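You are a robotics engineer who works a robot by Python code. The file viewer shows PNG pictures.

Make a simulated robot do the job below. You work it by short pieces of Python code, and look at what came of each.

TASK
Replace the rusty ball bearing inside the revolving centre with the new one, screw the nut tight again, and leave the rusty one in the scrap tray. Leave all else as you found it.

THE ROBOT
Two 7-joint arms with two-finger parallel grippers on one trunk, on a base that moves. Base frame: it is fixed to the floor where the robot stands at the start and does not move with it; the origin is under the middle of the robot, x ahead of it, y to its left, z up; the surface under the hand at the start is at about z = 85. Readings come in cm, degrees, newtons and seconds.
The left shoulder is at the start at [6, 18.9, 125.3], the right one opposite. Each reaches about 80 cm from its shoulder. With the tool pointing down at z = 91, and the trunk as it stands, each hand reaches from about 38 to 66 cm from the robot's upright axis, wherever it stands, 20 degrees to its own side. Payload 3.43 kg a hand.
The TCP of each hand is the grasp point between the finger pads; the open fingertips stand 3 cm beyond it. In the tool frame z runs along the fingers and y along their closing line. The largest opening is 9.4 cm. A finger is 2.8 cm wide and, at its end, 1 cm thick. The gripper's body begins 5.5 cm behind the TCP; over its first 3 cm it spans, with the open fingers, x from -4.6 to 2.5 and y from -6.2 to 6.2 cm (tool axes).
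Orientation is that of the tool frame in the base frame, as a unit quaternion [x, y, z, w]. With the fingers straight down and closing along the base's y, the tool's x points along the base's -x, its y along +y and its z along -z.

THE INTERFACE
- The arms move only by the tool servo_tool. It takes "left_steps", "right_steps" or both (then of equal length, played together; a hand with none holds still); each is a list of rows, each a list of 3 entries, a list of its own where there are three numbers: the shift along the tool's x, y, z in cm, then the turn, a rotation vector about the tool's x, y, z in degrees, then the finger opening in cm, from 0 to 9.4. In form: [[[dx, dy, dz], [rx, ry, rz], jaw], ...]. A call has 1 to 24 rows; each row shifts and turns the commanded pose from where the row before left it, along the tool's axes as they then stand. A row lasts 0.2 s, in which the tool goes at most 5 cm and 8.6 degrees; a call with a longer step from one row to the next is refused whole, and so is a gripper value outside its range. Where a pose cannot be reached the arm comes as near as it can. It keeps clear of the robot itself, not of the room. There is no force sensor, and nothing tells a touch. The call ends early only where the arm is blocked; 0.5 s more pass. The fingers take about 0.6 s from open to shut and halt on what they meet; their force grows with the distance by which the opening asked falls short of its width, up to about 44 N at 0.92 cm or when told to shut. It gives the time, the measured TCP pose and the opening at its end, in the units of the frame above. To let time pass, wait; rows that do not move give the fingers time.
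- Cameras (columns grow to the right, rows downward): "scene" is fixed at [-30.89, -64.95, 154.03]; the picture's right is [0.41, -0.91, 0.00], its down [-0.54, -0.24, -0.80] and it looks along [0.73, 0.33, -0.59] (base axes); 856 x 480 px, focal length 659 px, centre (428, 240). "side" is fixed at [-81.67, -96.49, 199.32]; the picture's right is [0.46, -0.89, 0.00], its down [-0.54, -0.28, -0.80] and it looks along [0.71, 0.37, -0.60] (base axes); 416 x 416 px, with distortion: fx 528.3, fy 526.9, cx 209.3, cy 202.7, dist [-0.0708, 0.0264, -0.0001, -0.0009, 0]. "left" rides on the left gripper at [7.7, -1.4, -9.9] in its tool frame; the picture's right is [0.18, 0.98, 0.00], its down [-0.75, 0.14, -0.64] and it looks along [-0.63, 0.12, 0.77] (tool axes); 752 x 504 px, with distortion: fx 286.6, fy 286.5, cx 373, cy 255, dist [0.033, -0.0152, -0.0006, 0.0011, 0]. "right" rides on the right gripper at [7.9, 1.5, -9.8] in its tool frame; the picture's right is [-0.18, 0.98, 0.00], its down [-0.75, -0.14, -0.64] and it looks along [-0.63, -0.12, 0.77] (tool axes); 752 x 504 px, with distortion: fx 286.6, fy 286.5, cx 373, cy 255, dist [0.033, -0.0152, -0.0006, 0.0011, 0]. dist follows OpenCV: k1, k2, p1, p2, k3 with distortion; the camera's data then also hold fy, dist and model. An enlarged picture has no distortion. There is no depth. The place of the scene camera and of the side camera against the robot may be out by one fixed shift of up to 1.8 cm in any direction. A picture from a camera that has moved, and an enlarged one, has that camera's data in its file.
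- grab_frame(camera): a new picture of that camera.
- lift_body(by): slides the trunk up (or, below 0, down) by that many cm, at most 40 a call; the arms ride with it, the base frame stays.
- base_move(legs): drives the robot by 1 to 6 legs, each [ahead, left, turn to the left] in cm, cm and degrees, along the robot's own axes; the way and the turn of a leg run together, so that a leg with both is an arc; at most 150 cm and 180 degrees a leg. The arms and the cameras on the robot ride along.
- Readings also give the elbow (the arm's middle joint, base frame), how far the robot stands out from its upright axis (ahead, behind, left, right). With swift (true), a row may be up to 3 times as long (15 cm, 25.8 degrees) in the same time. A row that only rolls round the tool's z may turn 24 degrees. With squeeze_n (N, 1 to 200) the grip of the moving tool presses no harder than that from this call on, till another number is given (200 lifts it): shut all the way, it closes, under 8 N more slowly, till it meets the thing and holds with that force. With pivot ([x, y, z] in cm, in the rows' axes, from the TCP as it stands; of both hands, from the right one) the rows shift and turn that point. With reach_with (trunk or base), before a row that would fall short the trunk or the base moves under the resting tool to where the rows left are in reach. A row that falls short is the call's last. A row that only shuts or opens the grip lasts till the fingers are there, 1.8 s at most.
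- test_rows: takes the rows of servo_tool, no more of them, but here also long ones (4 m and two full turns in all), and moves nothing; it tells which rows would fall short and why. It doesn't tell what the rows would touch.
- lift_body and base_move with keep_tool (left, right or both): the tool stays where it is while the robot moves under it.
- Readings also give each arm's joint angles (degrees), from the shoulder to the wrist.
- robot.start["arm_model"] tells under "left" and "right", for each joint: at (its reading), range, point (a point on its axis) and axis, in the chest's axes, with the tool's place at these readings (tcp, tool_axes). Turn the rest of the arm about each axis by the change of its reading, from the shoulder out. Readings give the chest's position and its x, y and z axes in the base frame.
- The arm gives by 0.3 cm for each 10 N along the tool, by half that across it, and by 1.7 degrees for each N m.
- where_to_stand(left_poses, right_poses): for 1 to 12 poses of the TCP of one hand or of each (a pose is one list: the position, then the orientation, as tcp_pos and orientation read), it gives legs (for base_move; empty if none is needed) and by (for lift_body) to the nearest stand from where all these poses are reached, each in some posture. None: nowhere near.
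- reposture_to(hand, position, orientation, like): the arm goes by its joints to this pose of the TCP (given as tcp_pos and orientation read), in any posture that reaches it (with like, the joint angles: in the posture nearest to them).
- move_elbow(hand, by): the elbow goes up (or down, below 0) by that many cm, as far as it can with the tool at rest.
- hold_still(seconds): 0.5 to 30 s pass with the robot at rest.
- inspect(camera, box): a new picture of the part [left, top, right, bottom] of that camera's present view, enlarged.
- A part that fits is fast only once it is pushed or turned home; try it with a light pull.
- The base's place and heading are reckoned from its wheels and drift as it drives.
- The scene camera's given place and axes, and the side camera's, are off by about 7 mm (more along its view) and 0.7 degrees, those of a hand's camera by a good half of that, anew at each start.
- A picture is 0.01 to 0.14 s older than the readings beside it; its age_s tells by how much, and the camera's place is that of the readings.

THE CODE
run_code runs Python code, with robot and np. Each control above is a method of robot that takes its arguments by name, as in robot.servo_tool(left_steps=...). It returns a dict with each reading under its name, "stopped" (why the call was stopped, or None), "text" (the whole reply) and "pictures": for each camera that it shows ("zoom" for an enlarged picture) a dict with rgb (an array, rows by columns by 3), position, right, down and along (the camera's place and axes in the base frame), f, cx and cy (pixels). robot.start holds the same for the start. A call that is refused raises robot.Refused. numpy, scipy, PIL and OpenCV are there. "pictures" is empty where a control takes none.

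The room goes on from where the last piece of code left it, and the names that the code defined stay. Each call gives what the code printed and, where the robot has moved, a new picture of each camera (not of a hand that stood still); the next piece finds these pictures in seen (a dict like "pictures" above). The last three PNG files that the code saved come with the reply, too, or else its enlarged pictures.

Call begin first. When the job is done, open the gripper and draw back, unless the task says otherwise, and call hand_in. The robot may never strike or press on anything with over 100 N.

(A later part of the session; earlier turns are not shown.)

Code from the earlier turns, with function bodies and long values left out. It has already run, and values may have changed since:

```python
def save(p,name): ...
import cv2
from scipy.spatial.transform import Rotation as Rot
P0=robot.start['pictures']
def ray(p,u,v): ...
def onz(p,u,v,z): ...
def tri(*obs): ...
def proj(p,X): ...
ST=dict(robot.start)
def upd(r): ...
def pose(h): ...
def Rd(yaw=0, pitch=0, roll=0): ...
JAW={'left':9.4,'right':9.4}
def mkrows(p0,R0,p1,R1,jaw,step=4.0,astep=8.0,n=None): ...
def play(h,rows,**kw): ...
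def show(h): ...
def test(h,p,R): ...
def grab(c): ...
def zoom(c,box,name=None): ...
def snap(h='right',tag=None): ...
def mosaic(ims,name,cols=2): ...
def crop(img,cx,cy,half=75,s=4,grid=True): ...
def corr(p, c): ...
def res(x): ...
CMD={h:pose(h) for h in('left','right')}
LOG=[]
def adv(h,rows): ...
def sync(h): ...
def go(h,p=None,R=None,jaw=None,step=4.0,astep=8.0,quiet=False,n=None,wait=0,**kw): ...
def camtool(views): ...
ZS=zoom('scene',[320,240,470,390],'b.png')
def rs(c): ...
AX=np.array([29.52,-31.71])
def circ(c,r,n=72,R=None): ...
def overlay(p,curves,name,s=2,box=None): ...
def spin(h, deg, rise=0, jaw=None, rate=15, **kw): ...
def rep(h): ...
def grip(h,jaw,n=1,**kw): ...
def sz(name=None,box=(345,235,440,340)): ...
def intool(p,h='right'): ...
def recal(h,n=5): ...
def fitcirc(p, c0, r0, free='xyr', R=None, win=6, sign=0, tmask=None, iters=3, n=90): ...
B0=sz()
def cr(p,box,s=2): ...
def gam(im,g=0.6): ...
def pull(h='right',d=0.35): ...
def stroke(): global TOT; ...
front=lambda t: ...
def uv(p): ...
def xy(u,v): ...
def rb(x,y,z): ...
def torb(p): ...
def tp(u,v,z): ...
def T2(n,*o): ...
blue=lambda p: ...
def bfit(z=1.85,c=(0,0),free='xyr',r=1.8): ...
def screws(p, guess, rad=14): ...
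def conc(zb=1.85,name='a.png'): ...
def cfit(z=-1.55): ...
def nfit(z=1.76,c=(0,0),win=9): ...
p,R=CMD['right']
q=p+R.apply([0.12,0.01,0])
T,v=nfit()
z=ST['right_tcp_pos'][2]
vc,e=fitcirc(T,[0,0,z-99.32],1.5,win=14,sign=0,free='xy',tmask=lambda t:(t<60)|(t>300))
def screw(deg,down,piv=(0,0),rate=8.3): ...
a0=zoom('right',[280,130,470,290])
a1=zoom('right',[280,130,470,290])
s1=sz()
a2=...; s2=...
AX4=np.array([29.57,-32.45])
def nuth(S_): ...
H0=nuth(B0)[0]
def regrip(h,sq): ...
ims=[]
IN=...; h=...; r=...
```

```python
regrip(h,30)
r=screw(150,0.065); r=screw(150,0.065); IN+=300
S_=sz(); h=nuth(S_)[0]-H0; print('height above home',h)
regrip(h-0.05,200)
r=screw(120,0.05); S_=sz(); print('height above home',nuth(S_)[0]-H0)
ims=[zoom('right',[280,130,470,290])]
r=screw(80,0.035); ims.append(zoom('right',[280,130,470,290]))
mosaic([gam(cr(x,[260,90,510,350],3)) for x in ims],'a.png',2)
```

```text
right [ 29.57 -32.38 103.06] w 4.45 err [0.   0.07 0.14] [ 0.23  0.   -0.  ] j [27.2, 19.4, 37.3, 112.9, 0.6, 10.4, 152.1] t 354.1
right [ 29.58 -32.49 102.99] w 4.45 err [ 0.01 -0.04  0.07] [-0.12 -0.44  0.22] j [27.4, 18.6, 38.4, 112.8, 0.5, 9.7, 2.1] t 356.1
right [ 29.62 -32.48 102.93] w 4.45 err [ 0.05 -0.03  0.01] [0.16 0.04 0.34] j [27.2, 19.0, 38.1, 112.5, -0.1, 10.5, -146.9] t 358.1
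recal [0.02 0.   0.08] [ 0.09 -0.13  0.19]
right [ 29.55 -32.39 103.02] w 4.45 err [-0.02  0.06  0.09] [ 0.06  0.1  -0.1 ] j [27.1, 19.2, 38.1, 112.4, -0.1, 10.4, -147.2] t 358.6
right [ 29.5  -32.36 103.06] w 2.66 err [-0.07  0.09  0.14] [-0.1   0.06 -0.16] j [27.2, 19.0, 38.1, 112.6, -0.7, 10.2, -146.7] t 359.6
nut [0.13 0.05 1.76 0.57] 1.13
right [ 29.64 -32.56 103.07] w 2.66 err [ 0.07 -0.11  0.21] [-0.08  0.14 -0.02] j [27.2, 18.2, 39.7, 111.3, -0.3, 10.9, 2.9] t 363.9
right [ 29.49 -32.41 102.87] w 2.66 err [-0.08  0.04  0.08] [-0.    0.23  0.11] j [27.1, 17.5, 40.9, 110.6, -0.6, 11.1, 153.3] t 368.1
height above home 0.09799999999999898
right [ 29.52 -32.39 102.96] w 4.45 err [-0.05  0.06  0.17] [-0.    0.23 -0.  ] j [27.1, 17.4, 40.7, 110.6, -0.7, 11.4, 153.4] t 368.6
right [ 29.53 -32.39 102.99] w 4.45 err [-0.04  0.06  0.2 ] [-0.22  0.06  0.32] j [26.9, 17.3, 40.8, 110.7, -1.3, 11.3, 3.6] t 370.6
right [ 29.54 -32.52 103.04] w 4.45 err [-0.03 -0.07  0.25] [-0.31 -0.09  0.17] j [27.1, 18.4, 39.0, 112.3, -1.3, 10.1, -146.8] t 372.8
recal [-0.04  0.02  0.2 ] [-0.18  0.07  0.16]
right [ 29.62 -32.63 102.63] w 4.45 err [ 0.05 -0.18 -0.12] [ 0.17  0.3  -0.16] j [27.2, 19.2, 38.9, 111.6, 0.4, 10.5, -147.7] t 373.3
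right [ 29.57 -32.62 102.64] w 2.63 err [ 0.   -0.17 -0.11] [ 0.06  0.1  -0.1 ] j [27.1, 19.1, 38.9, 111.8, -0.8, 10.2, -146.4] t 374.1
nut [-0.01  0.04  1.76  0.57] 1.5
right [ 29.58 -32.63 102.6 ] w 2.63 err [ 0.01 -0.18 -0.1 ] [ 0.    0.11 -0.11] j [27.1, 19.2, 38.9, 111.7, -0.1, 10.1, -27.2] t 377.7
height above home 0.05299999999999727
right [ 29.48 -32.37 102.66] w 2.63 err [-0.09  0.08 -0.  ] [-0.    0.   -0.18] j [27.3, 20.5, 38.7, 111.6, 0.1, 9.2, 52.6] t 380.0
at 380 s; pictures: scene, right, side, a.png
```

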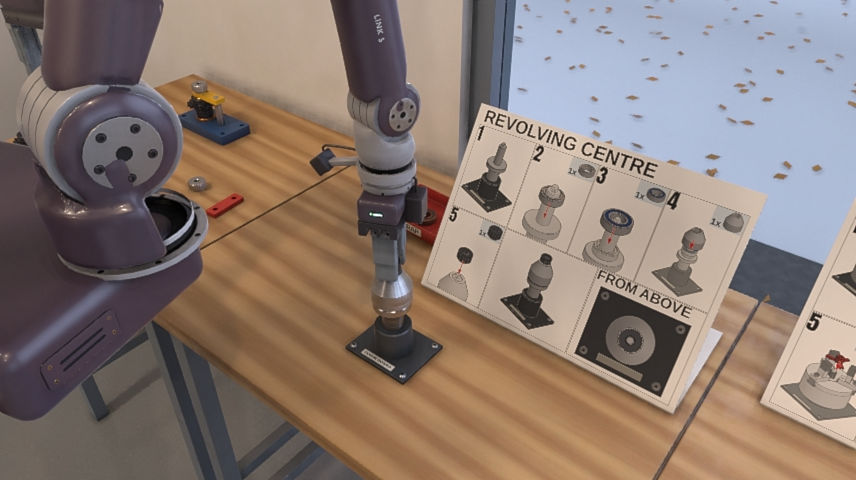

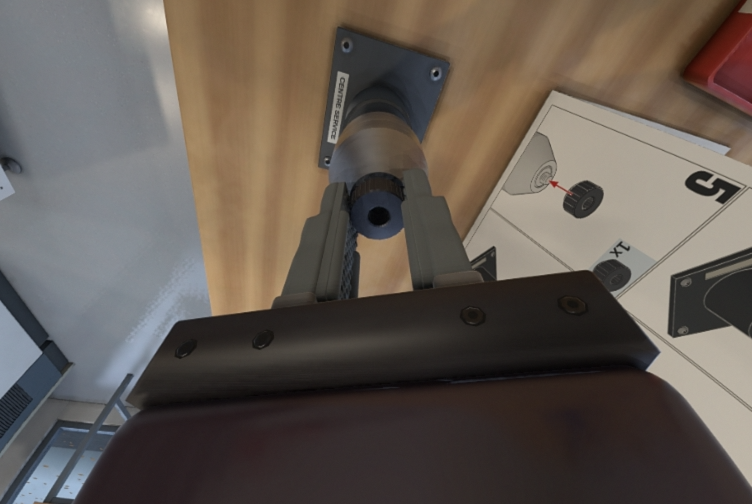

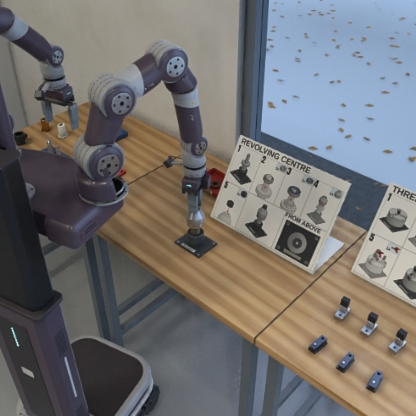

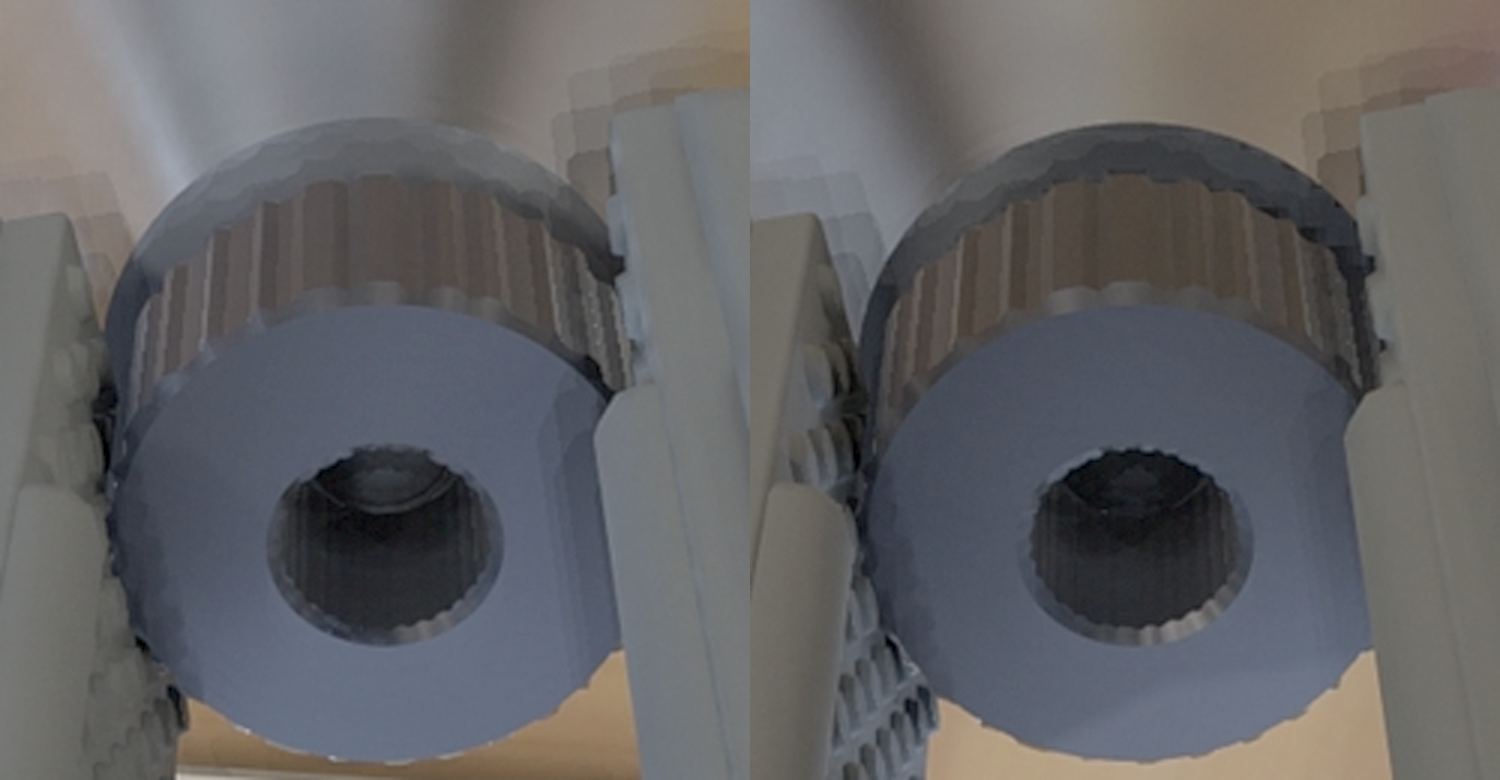

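```python
def knurl(Z):
    T=intool(Z); t=np.radians(np.arange(-50,50,0.5))
    from scipy.ndimage import map_coordinates,gaussian_filter1d
    g=Z['rgb'].astype(float).mean(2); pr=0
    for z in np.linspace(2.1,2.7,7):
        uv_=proj(T,np.stack([-0.01+1.36*np.cos(t),0.04+1.36*np.sin(t),z+0*t],1)); pr=pr+map_coordinates(g,[uv_[:,1],uv_[:,0]],order=1)
    return pr-gaussian_filter1d(pr,12)
ims=[ims[-1]]; K=[knurl(ims[0])]
for k in range(7):
    r=screw(10,0.004,rate=5); Z=zoom('right',[280,130,470,290]); ims.append(Z); K.append(knurl(Z))
    cc=[np.dot(K[-2][30:-30],np.roll(K[-1],s_)[30:-30]) for s_ in range(-14,15)]; print('  slip deg',(np.argmax(cc)-14)*0.5,'lag',LOG[-1][2][2].round(2))
    if r.get('stopped') or LOG[-1][2][2]>3: break
mosaic([gam(cr(x,[260,110,510,240],2)) for x in ims],'a.png',2)
```

```text
right [ 29.48 -32.37 102.66] w 2.63 err [-0.09  0.08  0.  ] [-0.   -0.16  0.16] j [27.2, 20.5, 38.7, 111.7, 0.0, 9.1, 62.6] t 380.8
  slip deg 0.0 lag 0.16
right [ 29.48 -32.37 102.65] w 2.63 err [-0.09  0.08 -0.01] [-0.07  0.09  0.02] j [27.2, 20.5, 38.7, 111.7, 0.0, 9.1, 72.6] t 381.5
  slip deg 0.0 lag 0.02
right [ 29.48 -32.37 102.65] w 2.63 err [-0.09  0.08 -0.  ] [-0.03 -0.16  0.05] j [27.2, 20.5, 38.7, 111.7, 0.0, 9.0, 82.6] t 382.2
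  slip deg 0.0 lag 0.05
right [ 29.48 -32.36 102.65] w 2.63 err [-0.09  0.09  0.  ] [-0.    0.    0.67] j [27.2, 20.5, 38.7, 111.7, 0.0, 9.1, 92.1] t 382.9
  slip deg 0.0 lag 0.67
right [ 29.51 -32.34 102.67] w 2.67 err [-0.06  0.11  0.03] [0.11 0.3  0.57] j [27.2, 20.7, 38.5, 111.5, 0.3, 9.5, 101.7] t 383.6
  slip deg 7.0 lag 0.57
right [ 29.51 -32.33 102.69] w 2.69 err [-0.06  0.12  0.05] [ 0.19 -0.18  0.13] j [27.4, 20.5, 38.6, 111.8, 1.5, 9.0, 110.7] t 384.4
  slip deg -2.0 lag 0.13
right [ 29.53 -32.33 102.71] w 2.64 err [-0.04  0.12  0.07] [ 0.25 -0.05  0.27] j [27.3, 20.7, 38.2, 111.9, 1.5, 9.2, 120.9] t 385.1
  slip deg -2.5 lag 0.27
at 385 s; pictures: scene, right, side, a.png
```

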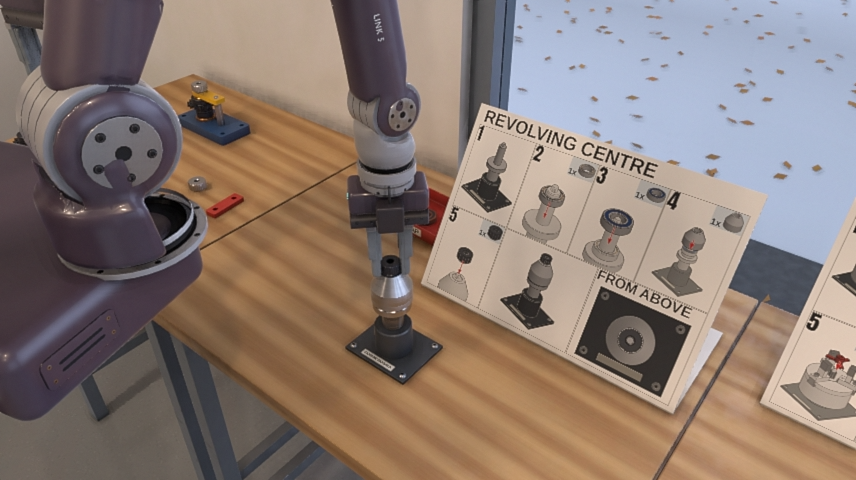

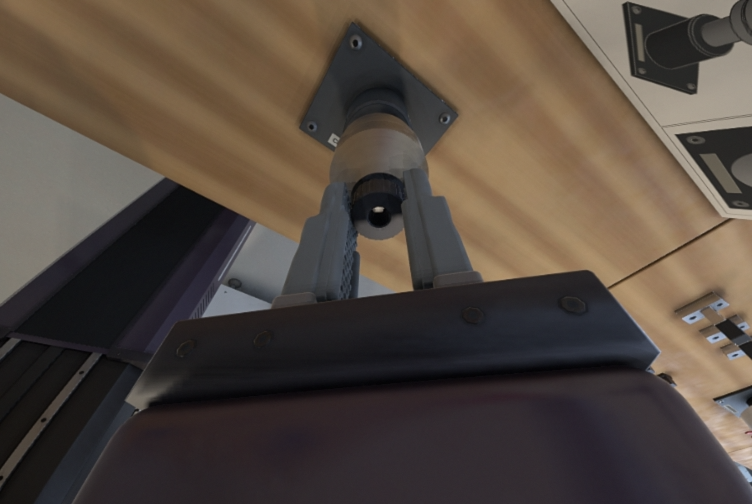

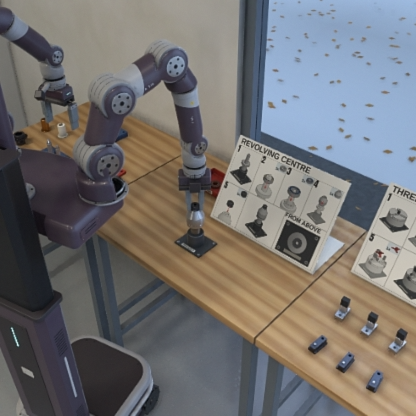

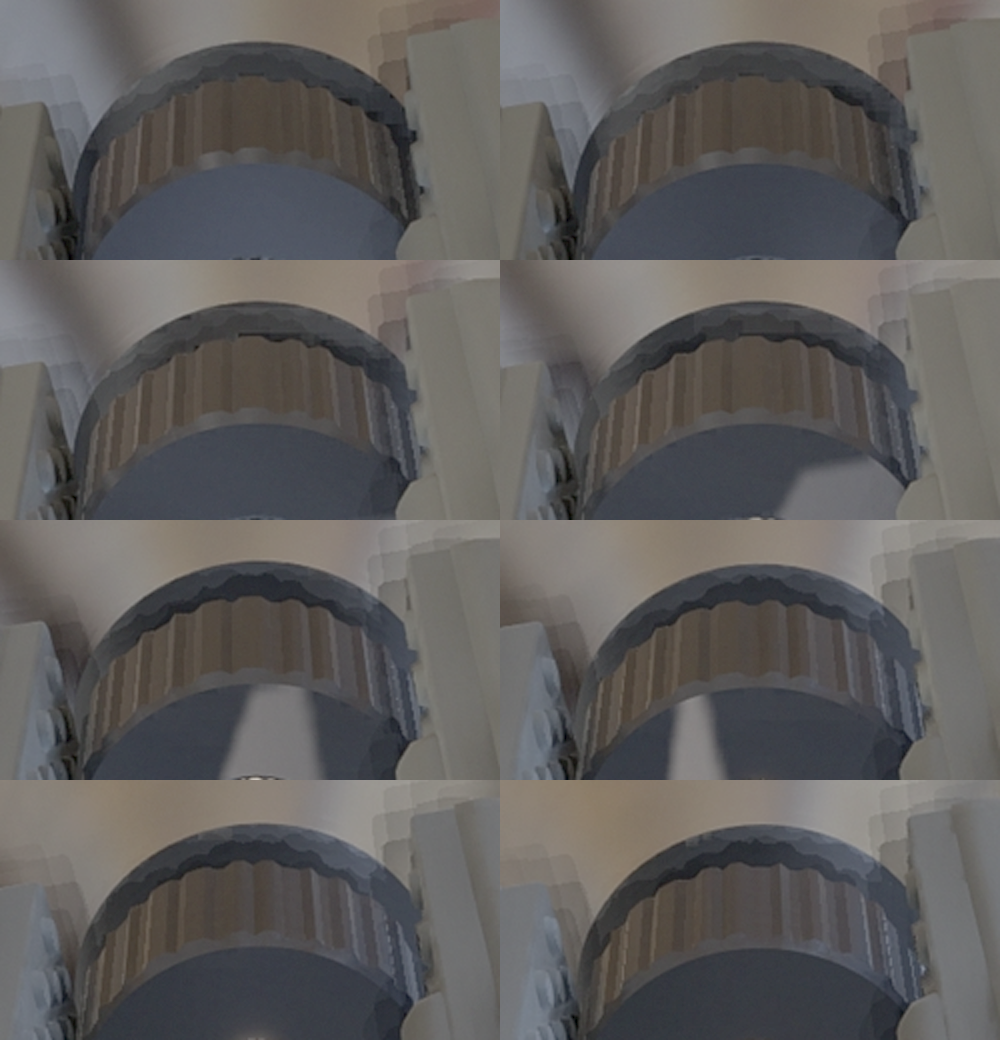

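```python
grip('right',4.4); S1=sz()
spin('right',150,rate=20)
recal('right',2)
go('right',[*AX4,102.6],Rd(0))
grip('right',0,n=2,squeeze_n=200); T,v=nfit()
K=[knurl(T)]
for k in range(4):
    r=screw(4,0.0,rate=2); Z=zoom('right',[280,130,470,290]); K.append(knurl(Z))
    cc=[np.dot(K[-2][30:-30],np.roll(K[-1],s_)[30:-30]) for s_ in range(-11,12)]; print('  slip deg',(np.argmax(cc)-11)*0.5,'lag',LOG[-1][2][2].round(2))
a,b,p=pull(d=0.3)
go('right',p)
grip('right',4.6); sync('right')
go('right',[*AX4,108],Rd(0),step=2)
go('right',[28,-33.5,118],Rd(0),jaw=9.4)
S2=sz(); print(nuth(B0),nuth(S1),nuth(S2))
ZF=zoom('scene',[320,240,470,390])
mosaic([gam(cr(x,[330,30,500,270],5),0.75) for x in (ZS,ZF)],'a.png',2)
```

```text
right [ 29.69 -32.49 102.7 ] w 4.43 err [ 0.12 -0.04  0.06] [ 0.39 -0.13 -0.34] j [27.4, 20.7, 38.2, 111.9, 1.5, 9.3, 121.2] t 385.7
right [ 29.69 -32.47 102.72] w 4.43 err [ 0.12 -0.02  0.08] [ 0.23 -0.11  0.11] j [27.4, 19.6, 39.9, 110.9, 1.3, 9.7, -29.0] t 387.7
recal [ 0.12 -0.03  0.07] [ 0.31 -0.12 -0.11]
right [ 29.48 -32.45 102.61] w 4.43 err [-0.09  0.    0.01] [-0.34 -0.34 -0.11] j [27.1, 19.4, 40.2, 111.3, -0.7, 8.8, -26.5] t 388.4
right [ 29.48 -32.49 102.57] w 2.63 err [-0.09 -0.04 -0.03] [-0.46  0.11 -0.23] j [26.9, 19.6, 40.0, 111.0, -2.7, 9.2, -24.2] t 389.5
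nut [-0.14  0.03  1.76  0.57] 0.74
right [ 29.45 -32.49 102.57] w 2.64 err [-0.12 -0.04 -0.03] [-0.22  0.35  0.79] j [27.1, 19.6, 40.1, 111.0, -2.2, 9.5, -21.9] t 390.2
  slip deg 2.0 lag 0.79
right [ 29.47 -32.48 102.57] w 2.65 err [-0.1  -0.03 -0.03] [-0.36 -0.2   1.12] j [27.1, 19.4, 40.1, 111.2, -1.4, 8.8, -19.0] t 390.9
  slip deg 4.5 lag 1.12
right [ 29.43 -32.47 102.57] w 2.69 err [-0.14 -0.02 -0.03] [-0.23  0.02  0.75] j [27.1, 19.4, 40.2, 111.1, -1.1, 9.2, -15.1] t 391.5
  slip deg 4.0 lag 0.75
right [ 29.46 -32.47 102.57] w 2.69 err [-0.11 -0.02 -0.03] [0.02 0.11 0.6 ] j [27.2, 19.6, 40.1, 110.9, -0.7, 9.5, -11.3] t 392.5
  slip deg 4.5 lag 0.6
right [ 29.46 -32.48 102.57] w 2.69 err [-0.11 -0.03 -0.33] [0.03 0.23 0.49] j [27.2, 19.4, 40.1, 111.0, -0.7, 9.6, -11.2] t 393.0
right [ 29.46 -32.47 102.57] w 2.69 err [-0.11 -0.02 -0.03] [0.03 0.23 0.49] j [27.2, 19.7, 40.1, 110.7, -0.9, 9.6, -11.0] t 393.5
right [ 29.65 -32.58 102.7 ] w 4.6 err [ 0.08 -0.13  0.1 ] [-0.45  0.06  0.02] j [26.9, 19.4, 40.2, 110.9, -2.9, 9.2, -8.3] t 394.2
right [ 29.47 -32.44 107.95] w 4.6 err [-0.1   0.01 -0.05] [ 0.34  0.11 -0.11] j [27.4, 10.0, 35.8, 115.3, 0.6, 18.9, -28.1] t 395.2
right [ 27.8  -33.51 117.94] w 9.36 err [-0.2  -0.01 -0.06] [0.34 0.11 0.  ] j [30.9, -3.0, 26.0, 119.8, 0.4, 37.3, -31.4] t 396.4
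(np.float64(100.941), 0.03) (np.float64(100.942), 0.25) (np.float64(100.943), 0.24)
at 396 s; pictures: scene, right, side, a.png
```

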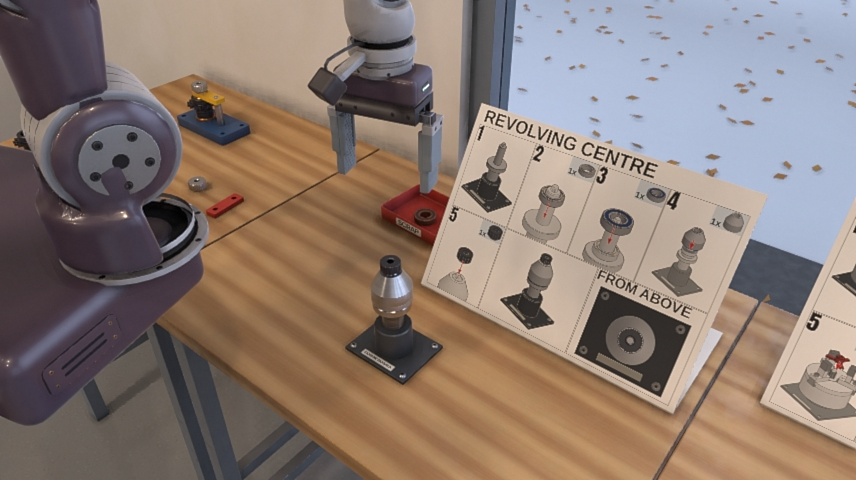

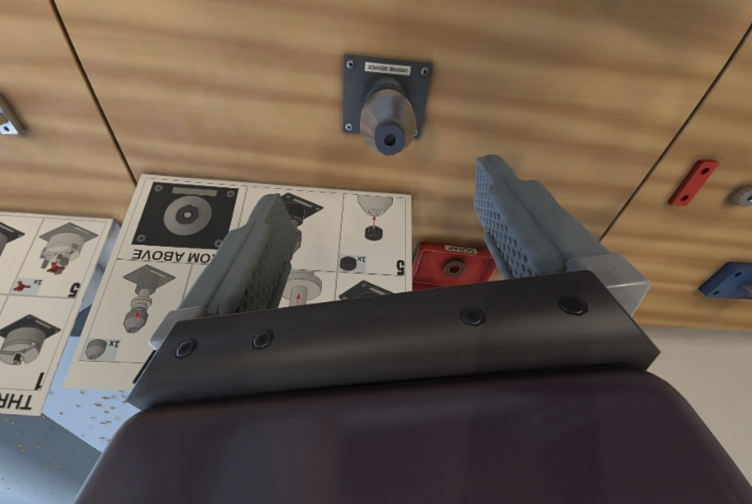

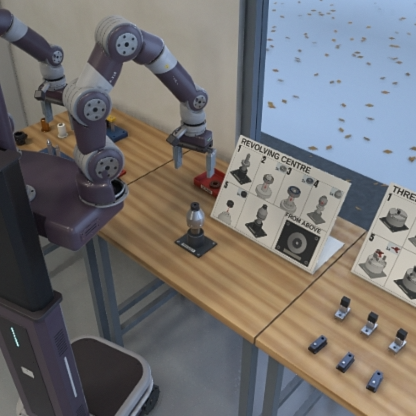

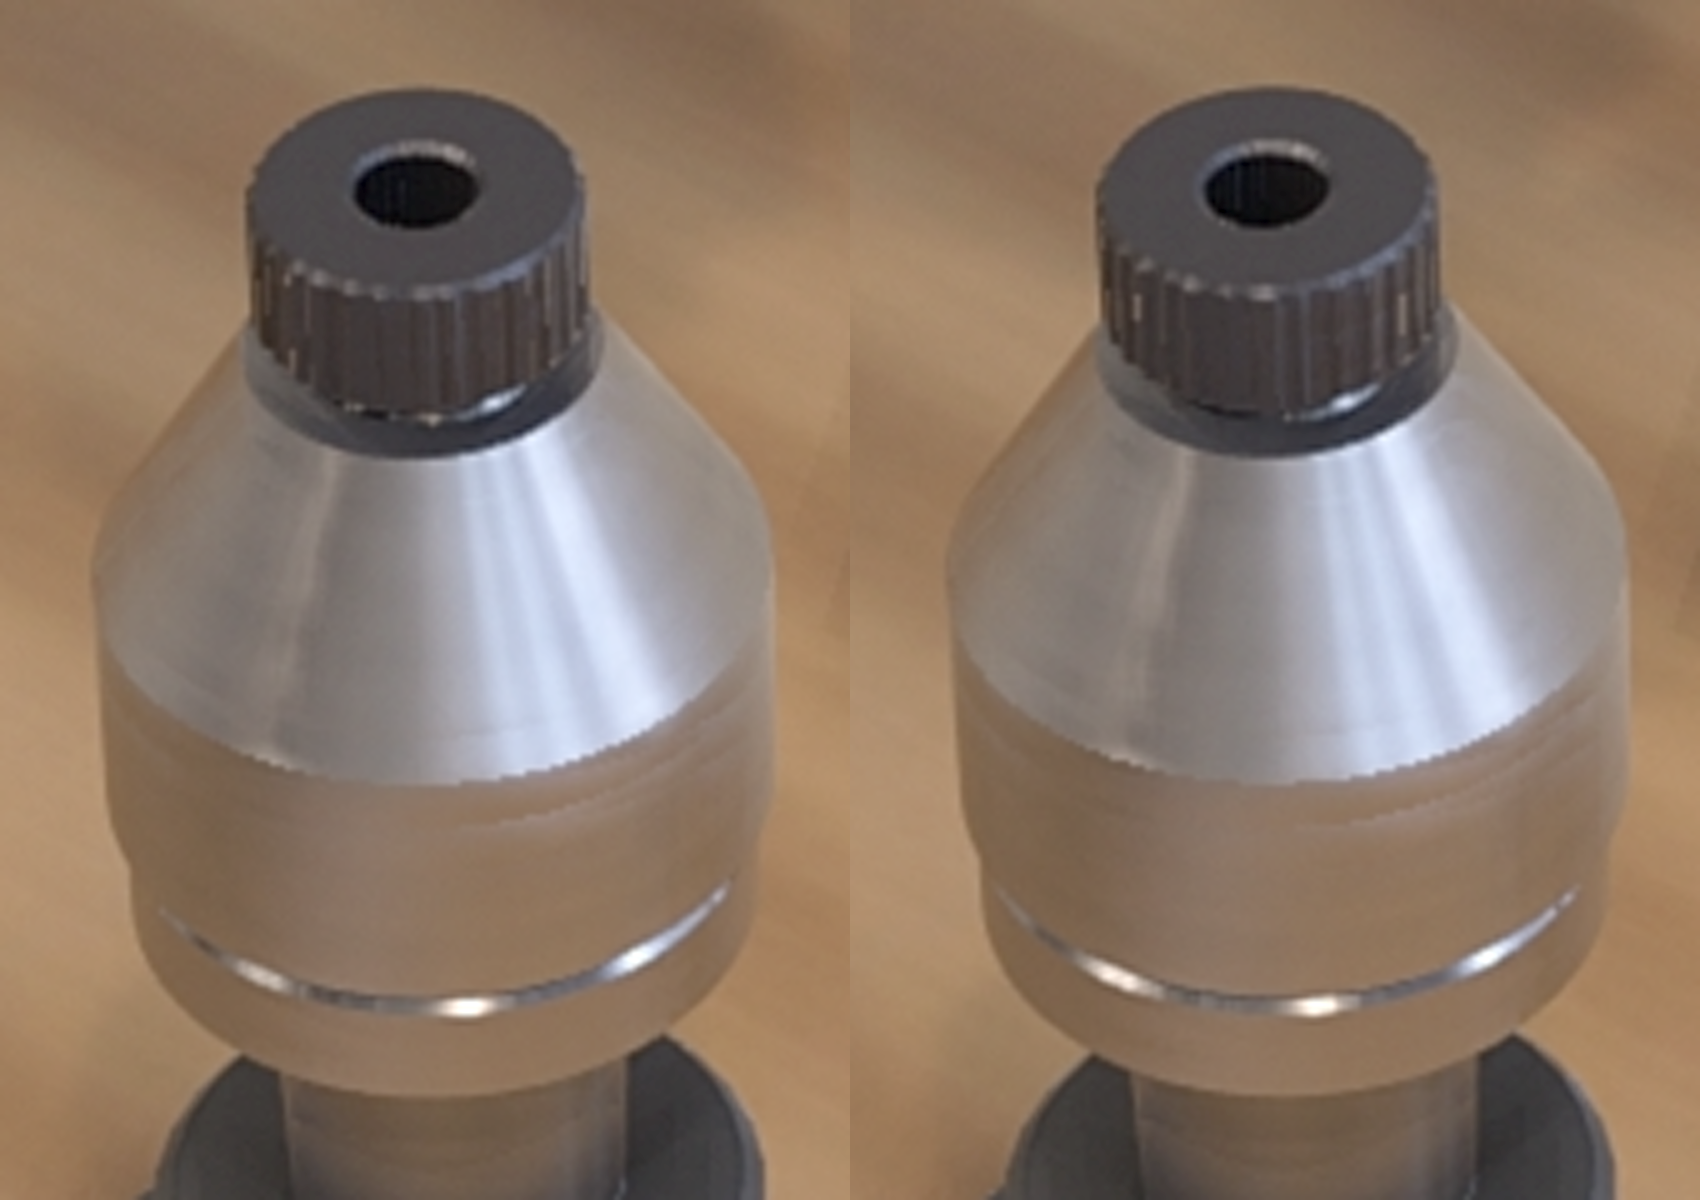

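```python
go('right',[18,-44,120],Rd(0))
upd(robot.hold_still(seconds=1))
a=grab('scene'); b=grab('side')
mosaic([P0['scene']['rgb'],a['rgb']],'a.png',2)
mosaic([cv2.resize(x['rgb'],None,fx=2,fy=2,interpolation=cv2.INTER_CUBIC) for x in (P0['side'],b)],'b.png',2)
zoom('scene',[340,160,480,390],'c.png'); print(ST['right_gripper_width'],ST['left_gripper_width'])
```

```text
right [ 17.82 -44.08 119.87] w 9.36 err [-0.18 -0.08 -0.13] [ 0.34 -0.23  0.  ] j [61.0, -3.4, 23.6, 118.0, 0.4, 42.1, -61.5] t 397.8
9.36 9.42
at 399 s; pictures: scene, right, side, a.png, b.png, c.png
```

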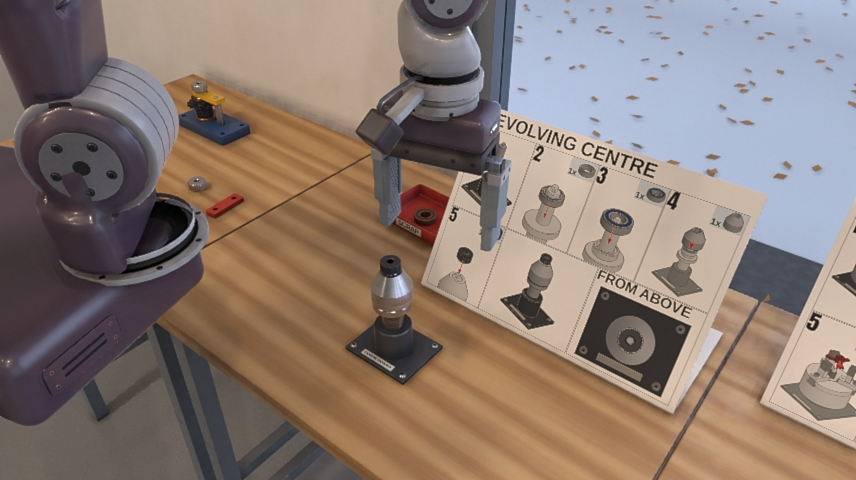

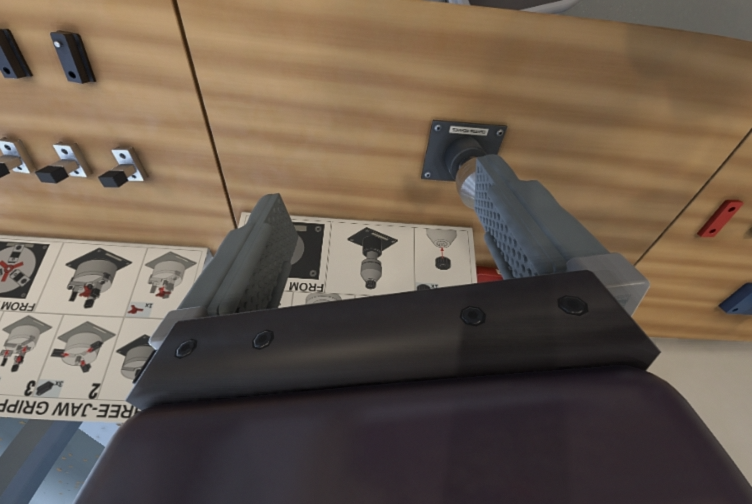

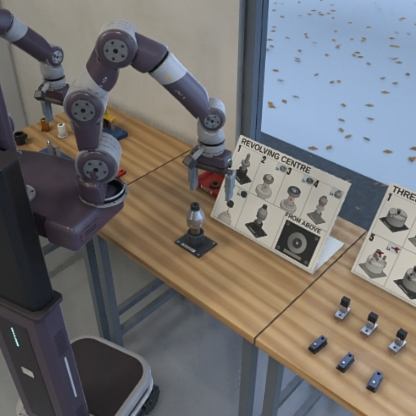

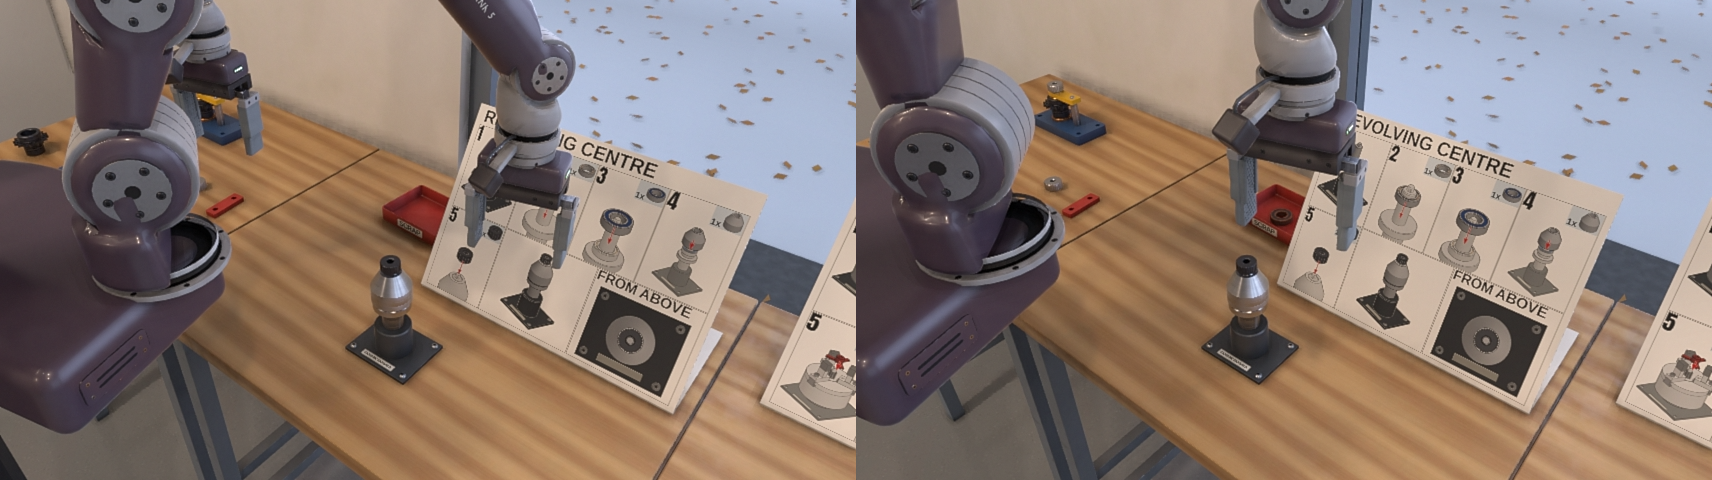

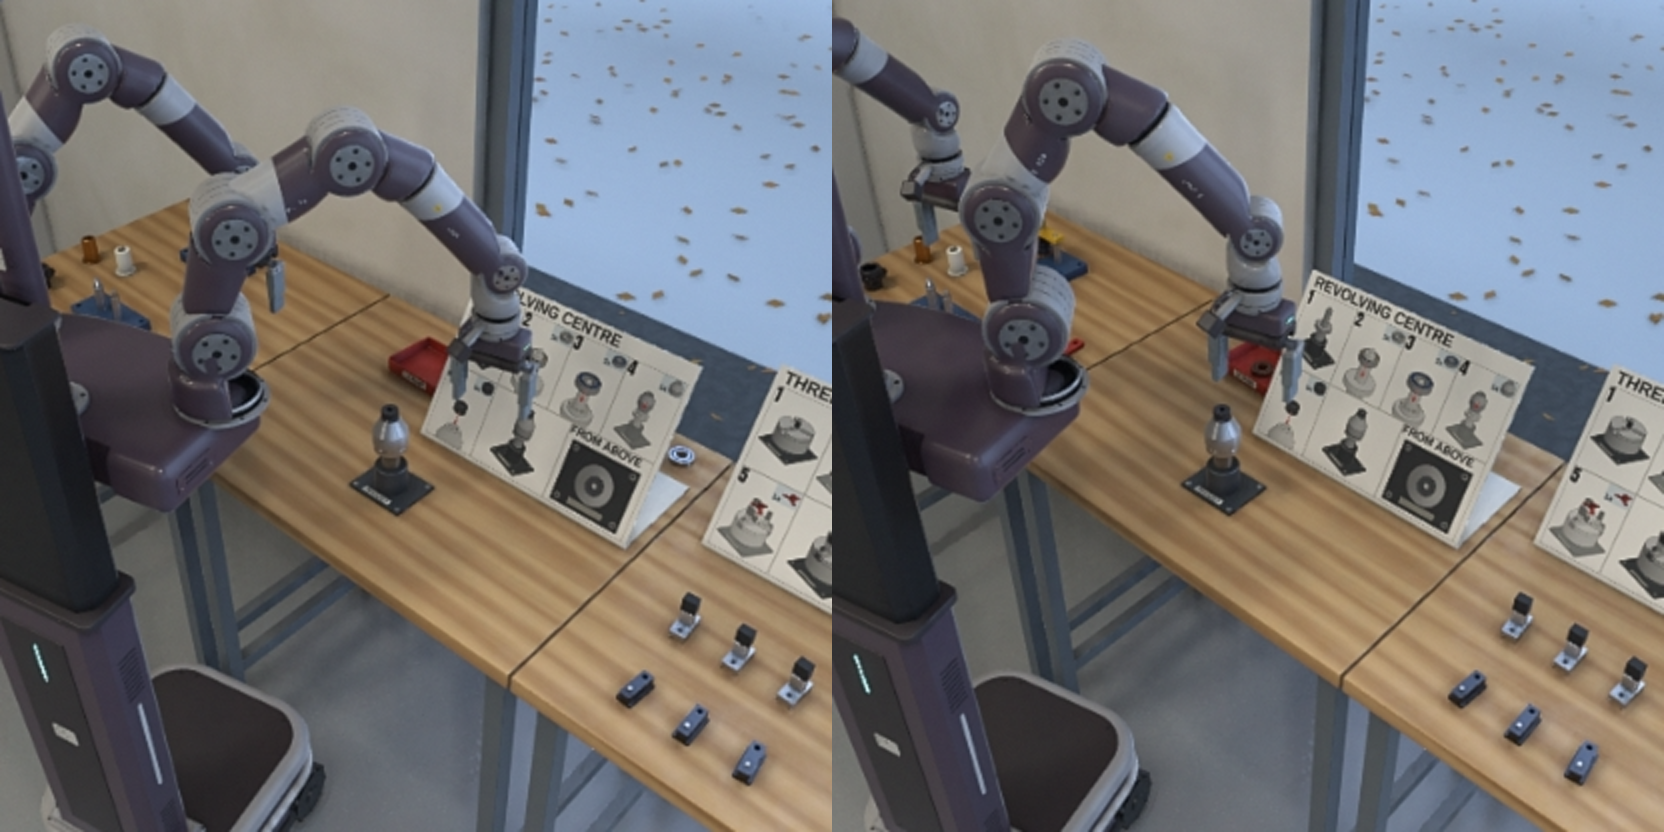

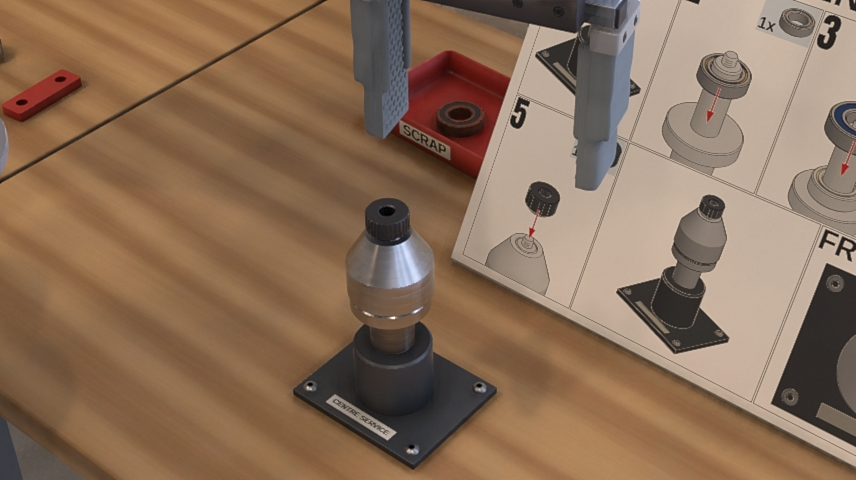

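Request:
hand_in()

```text
Handed in.
```

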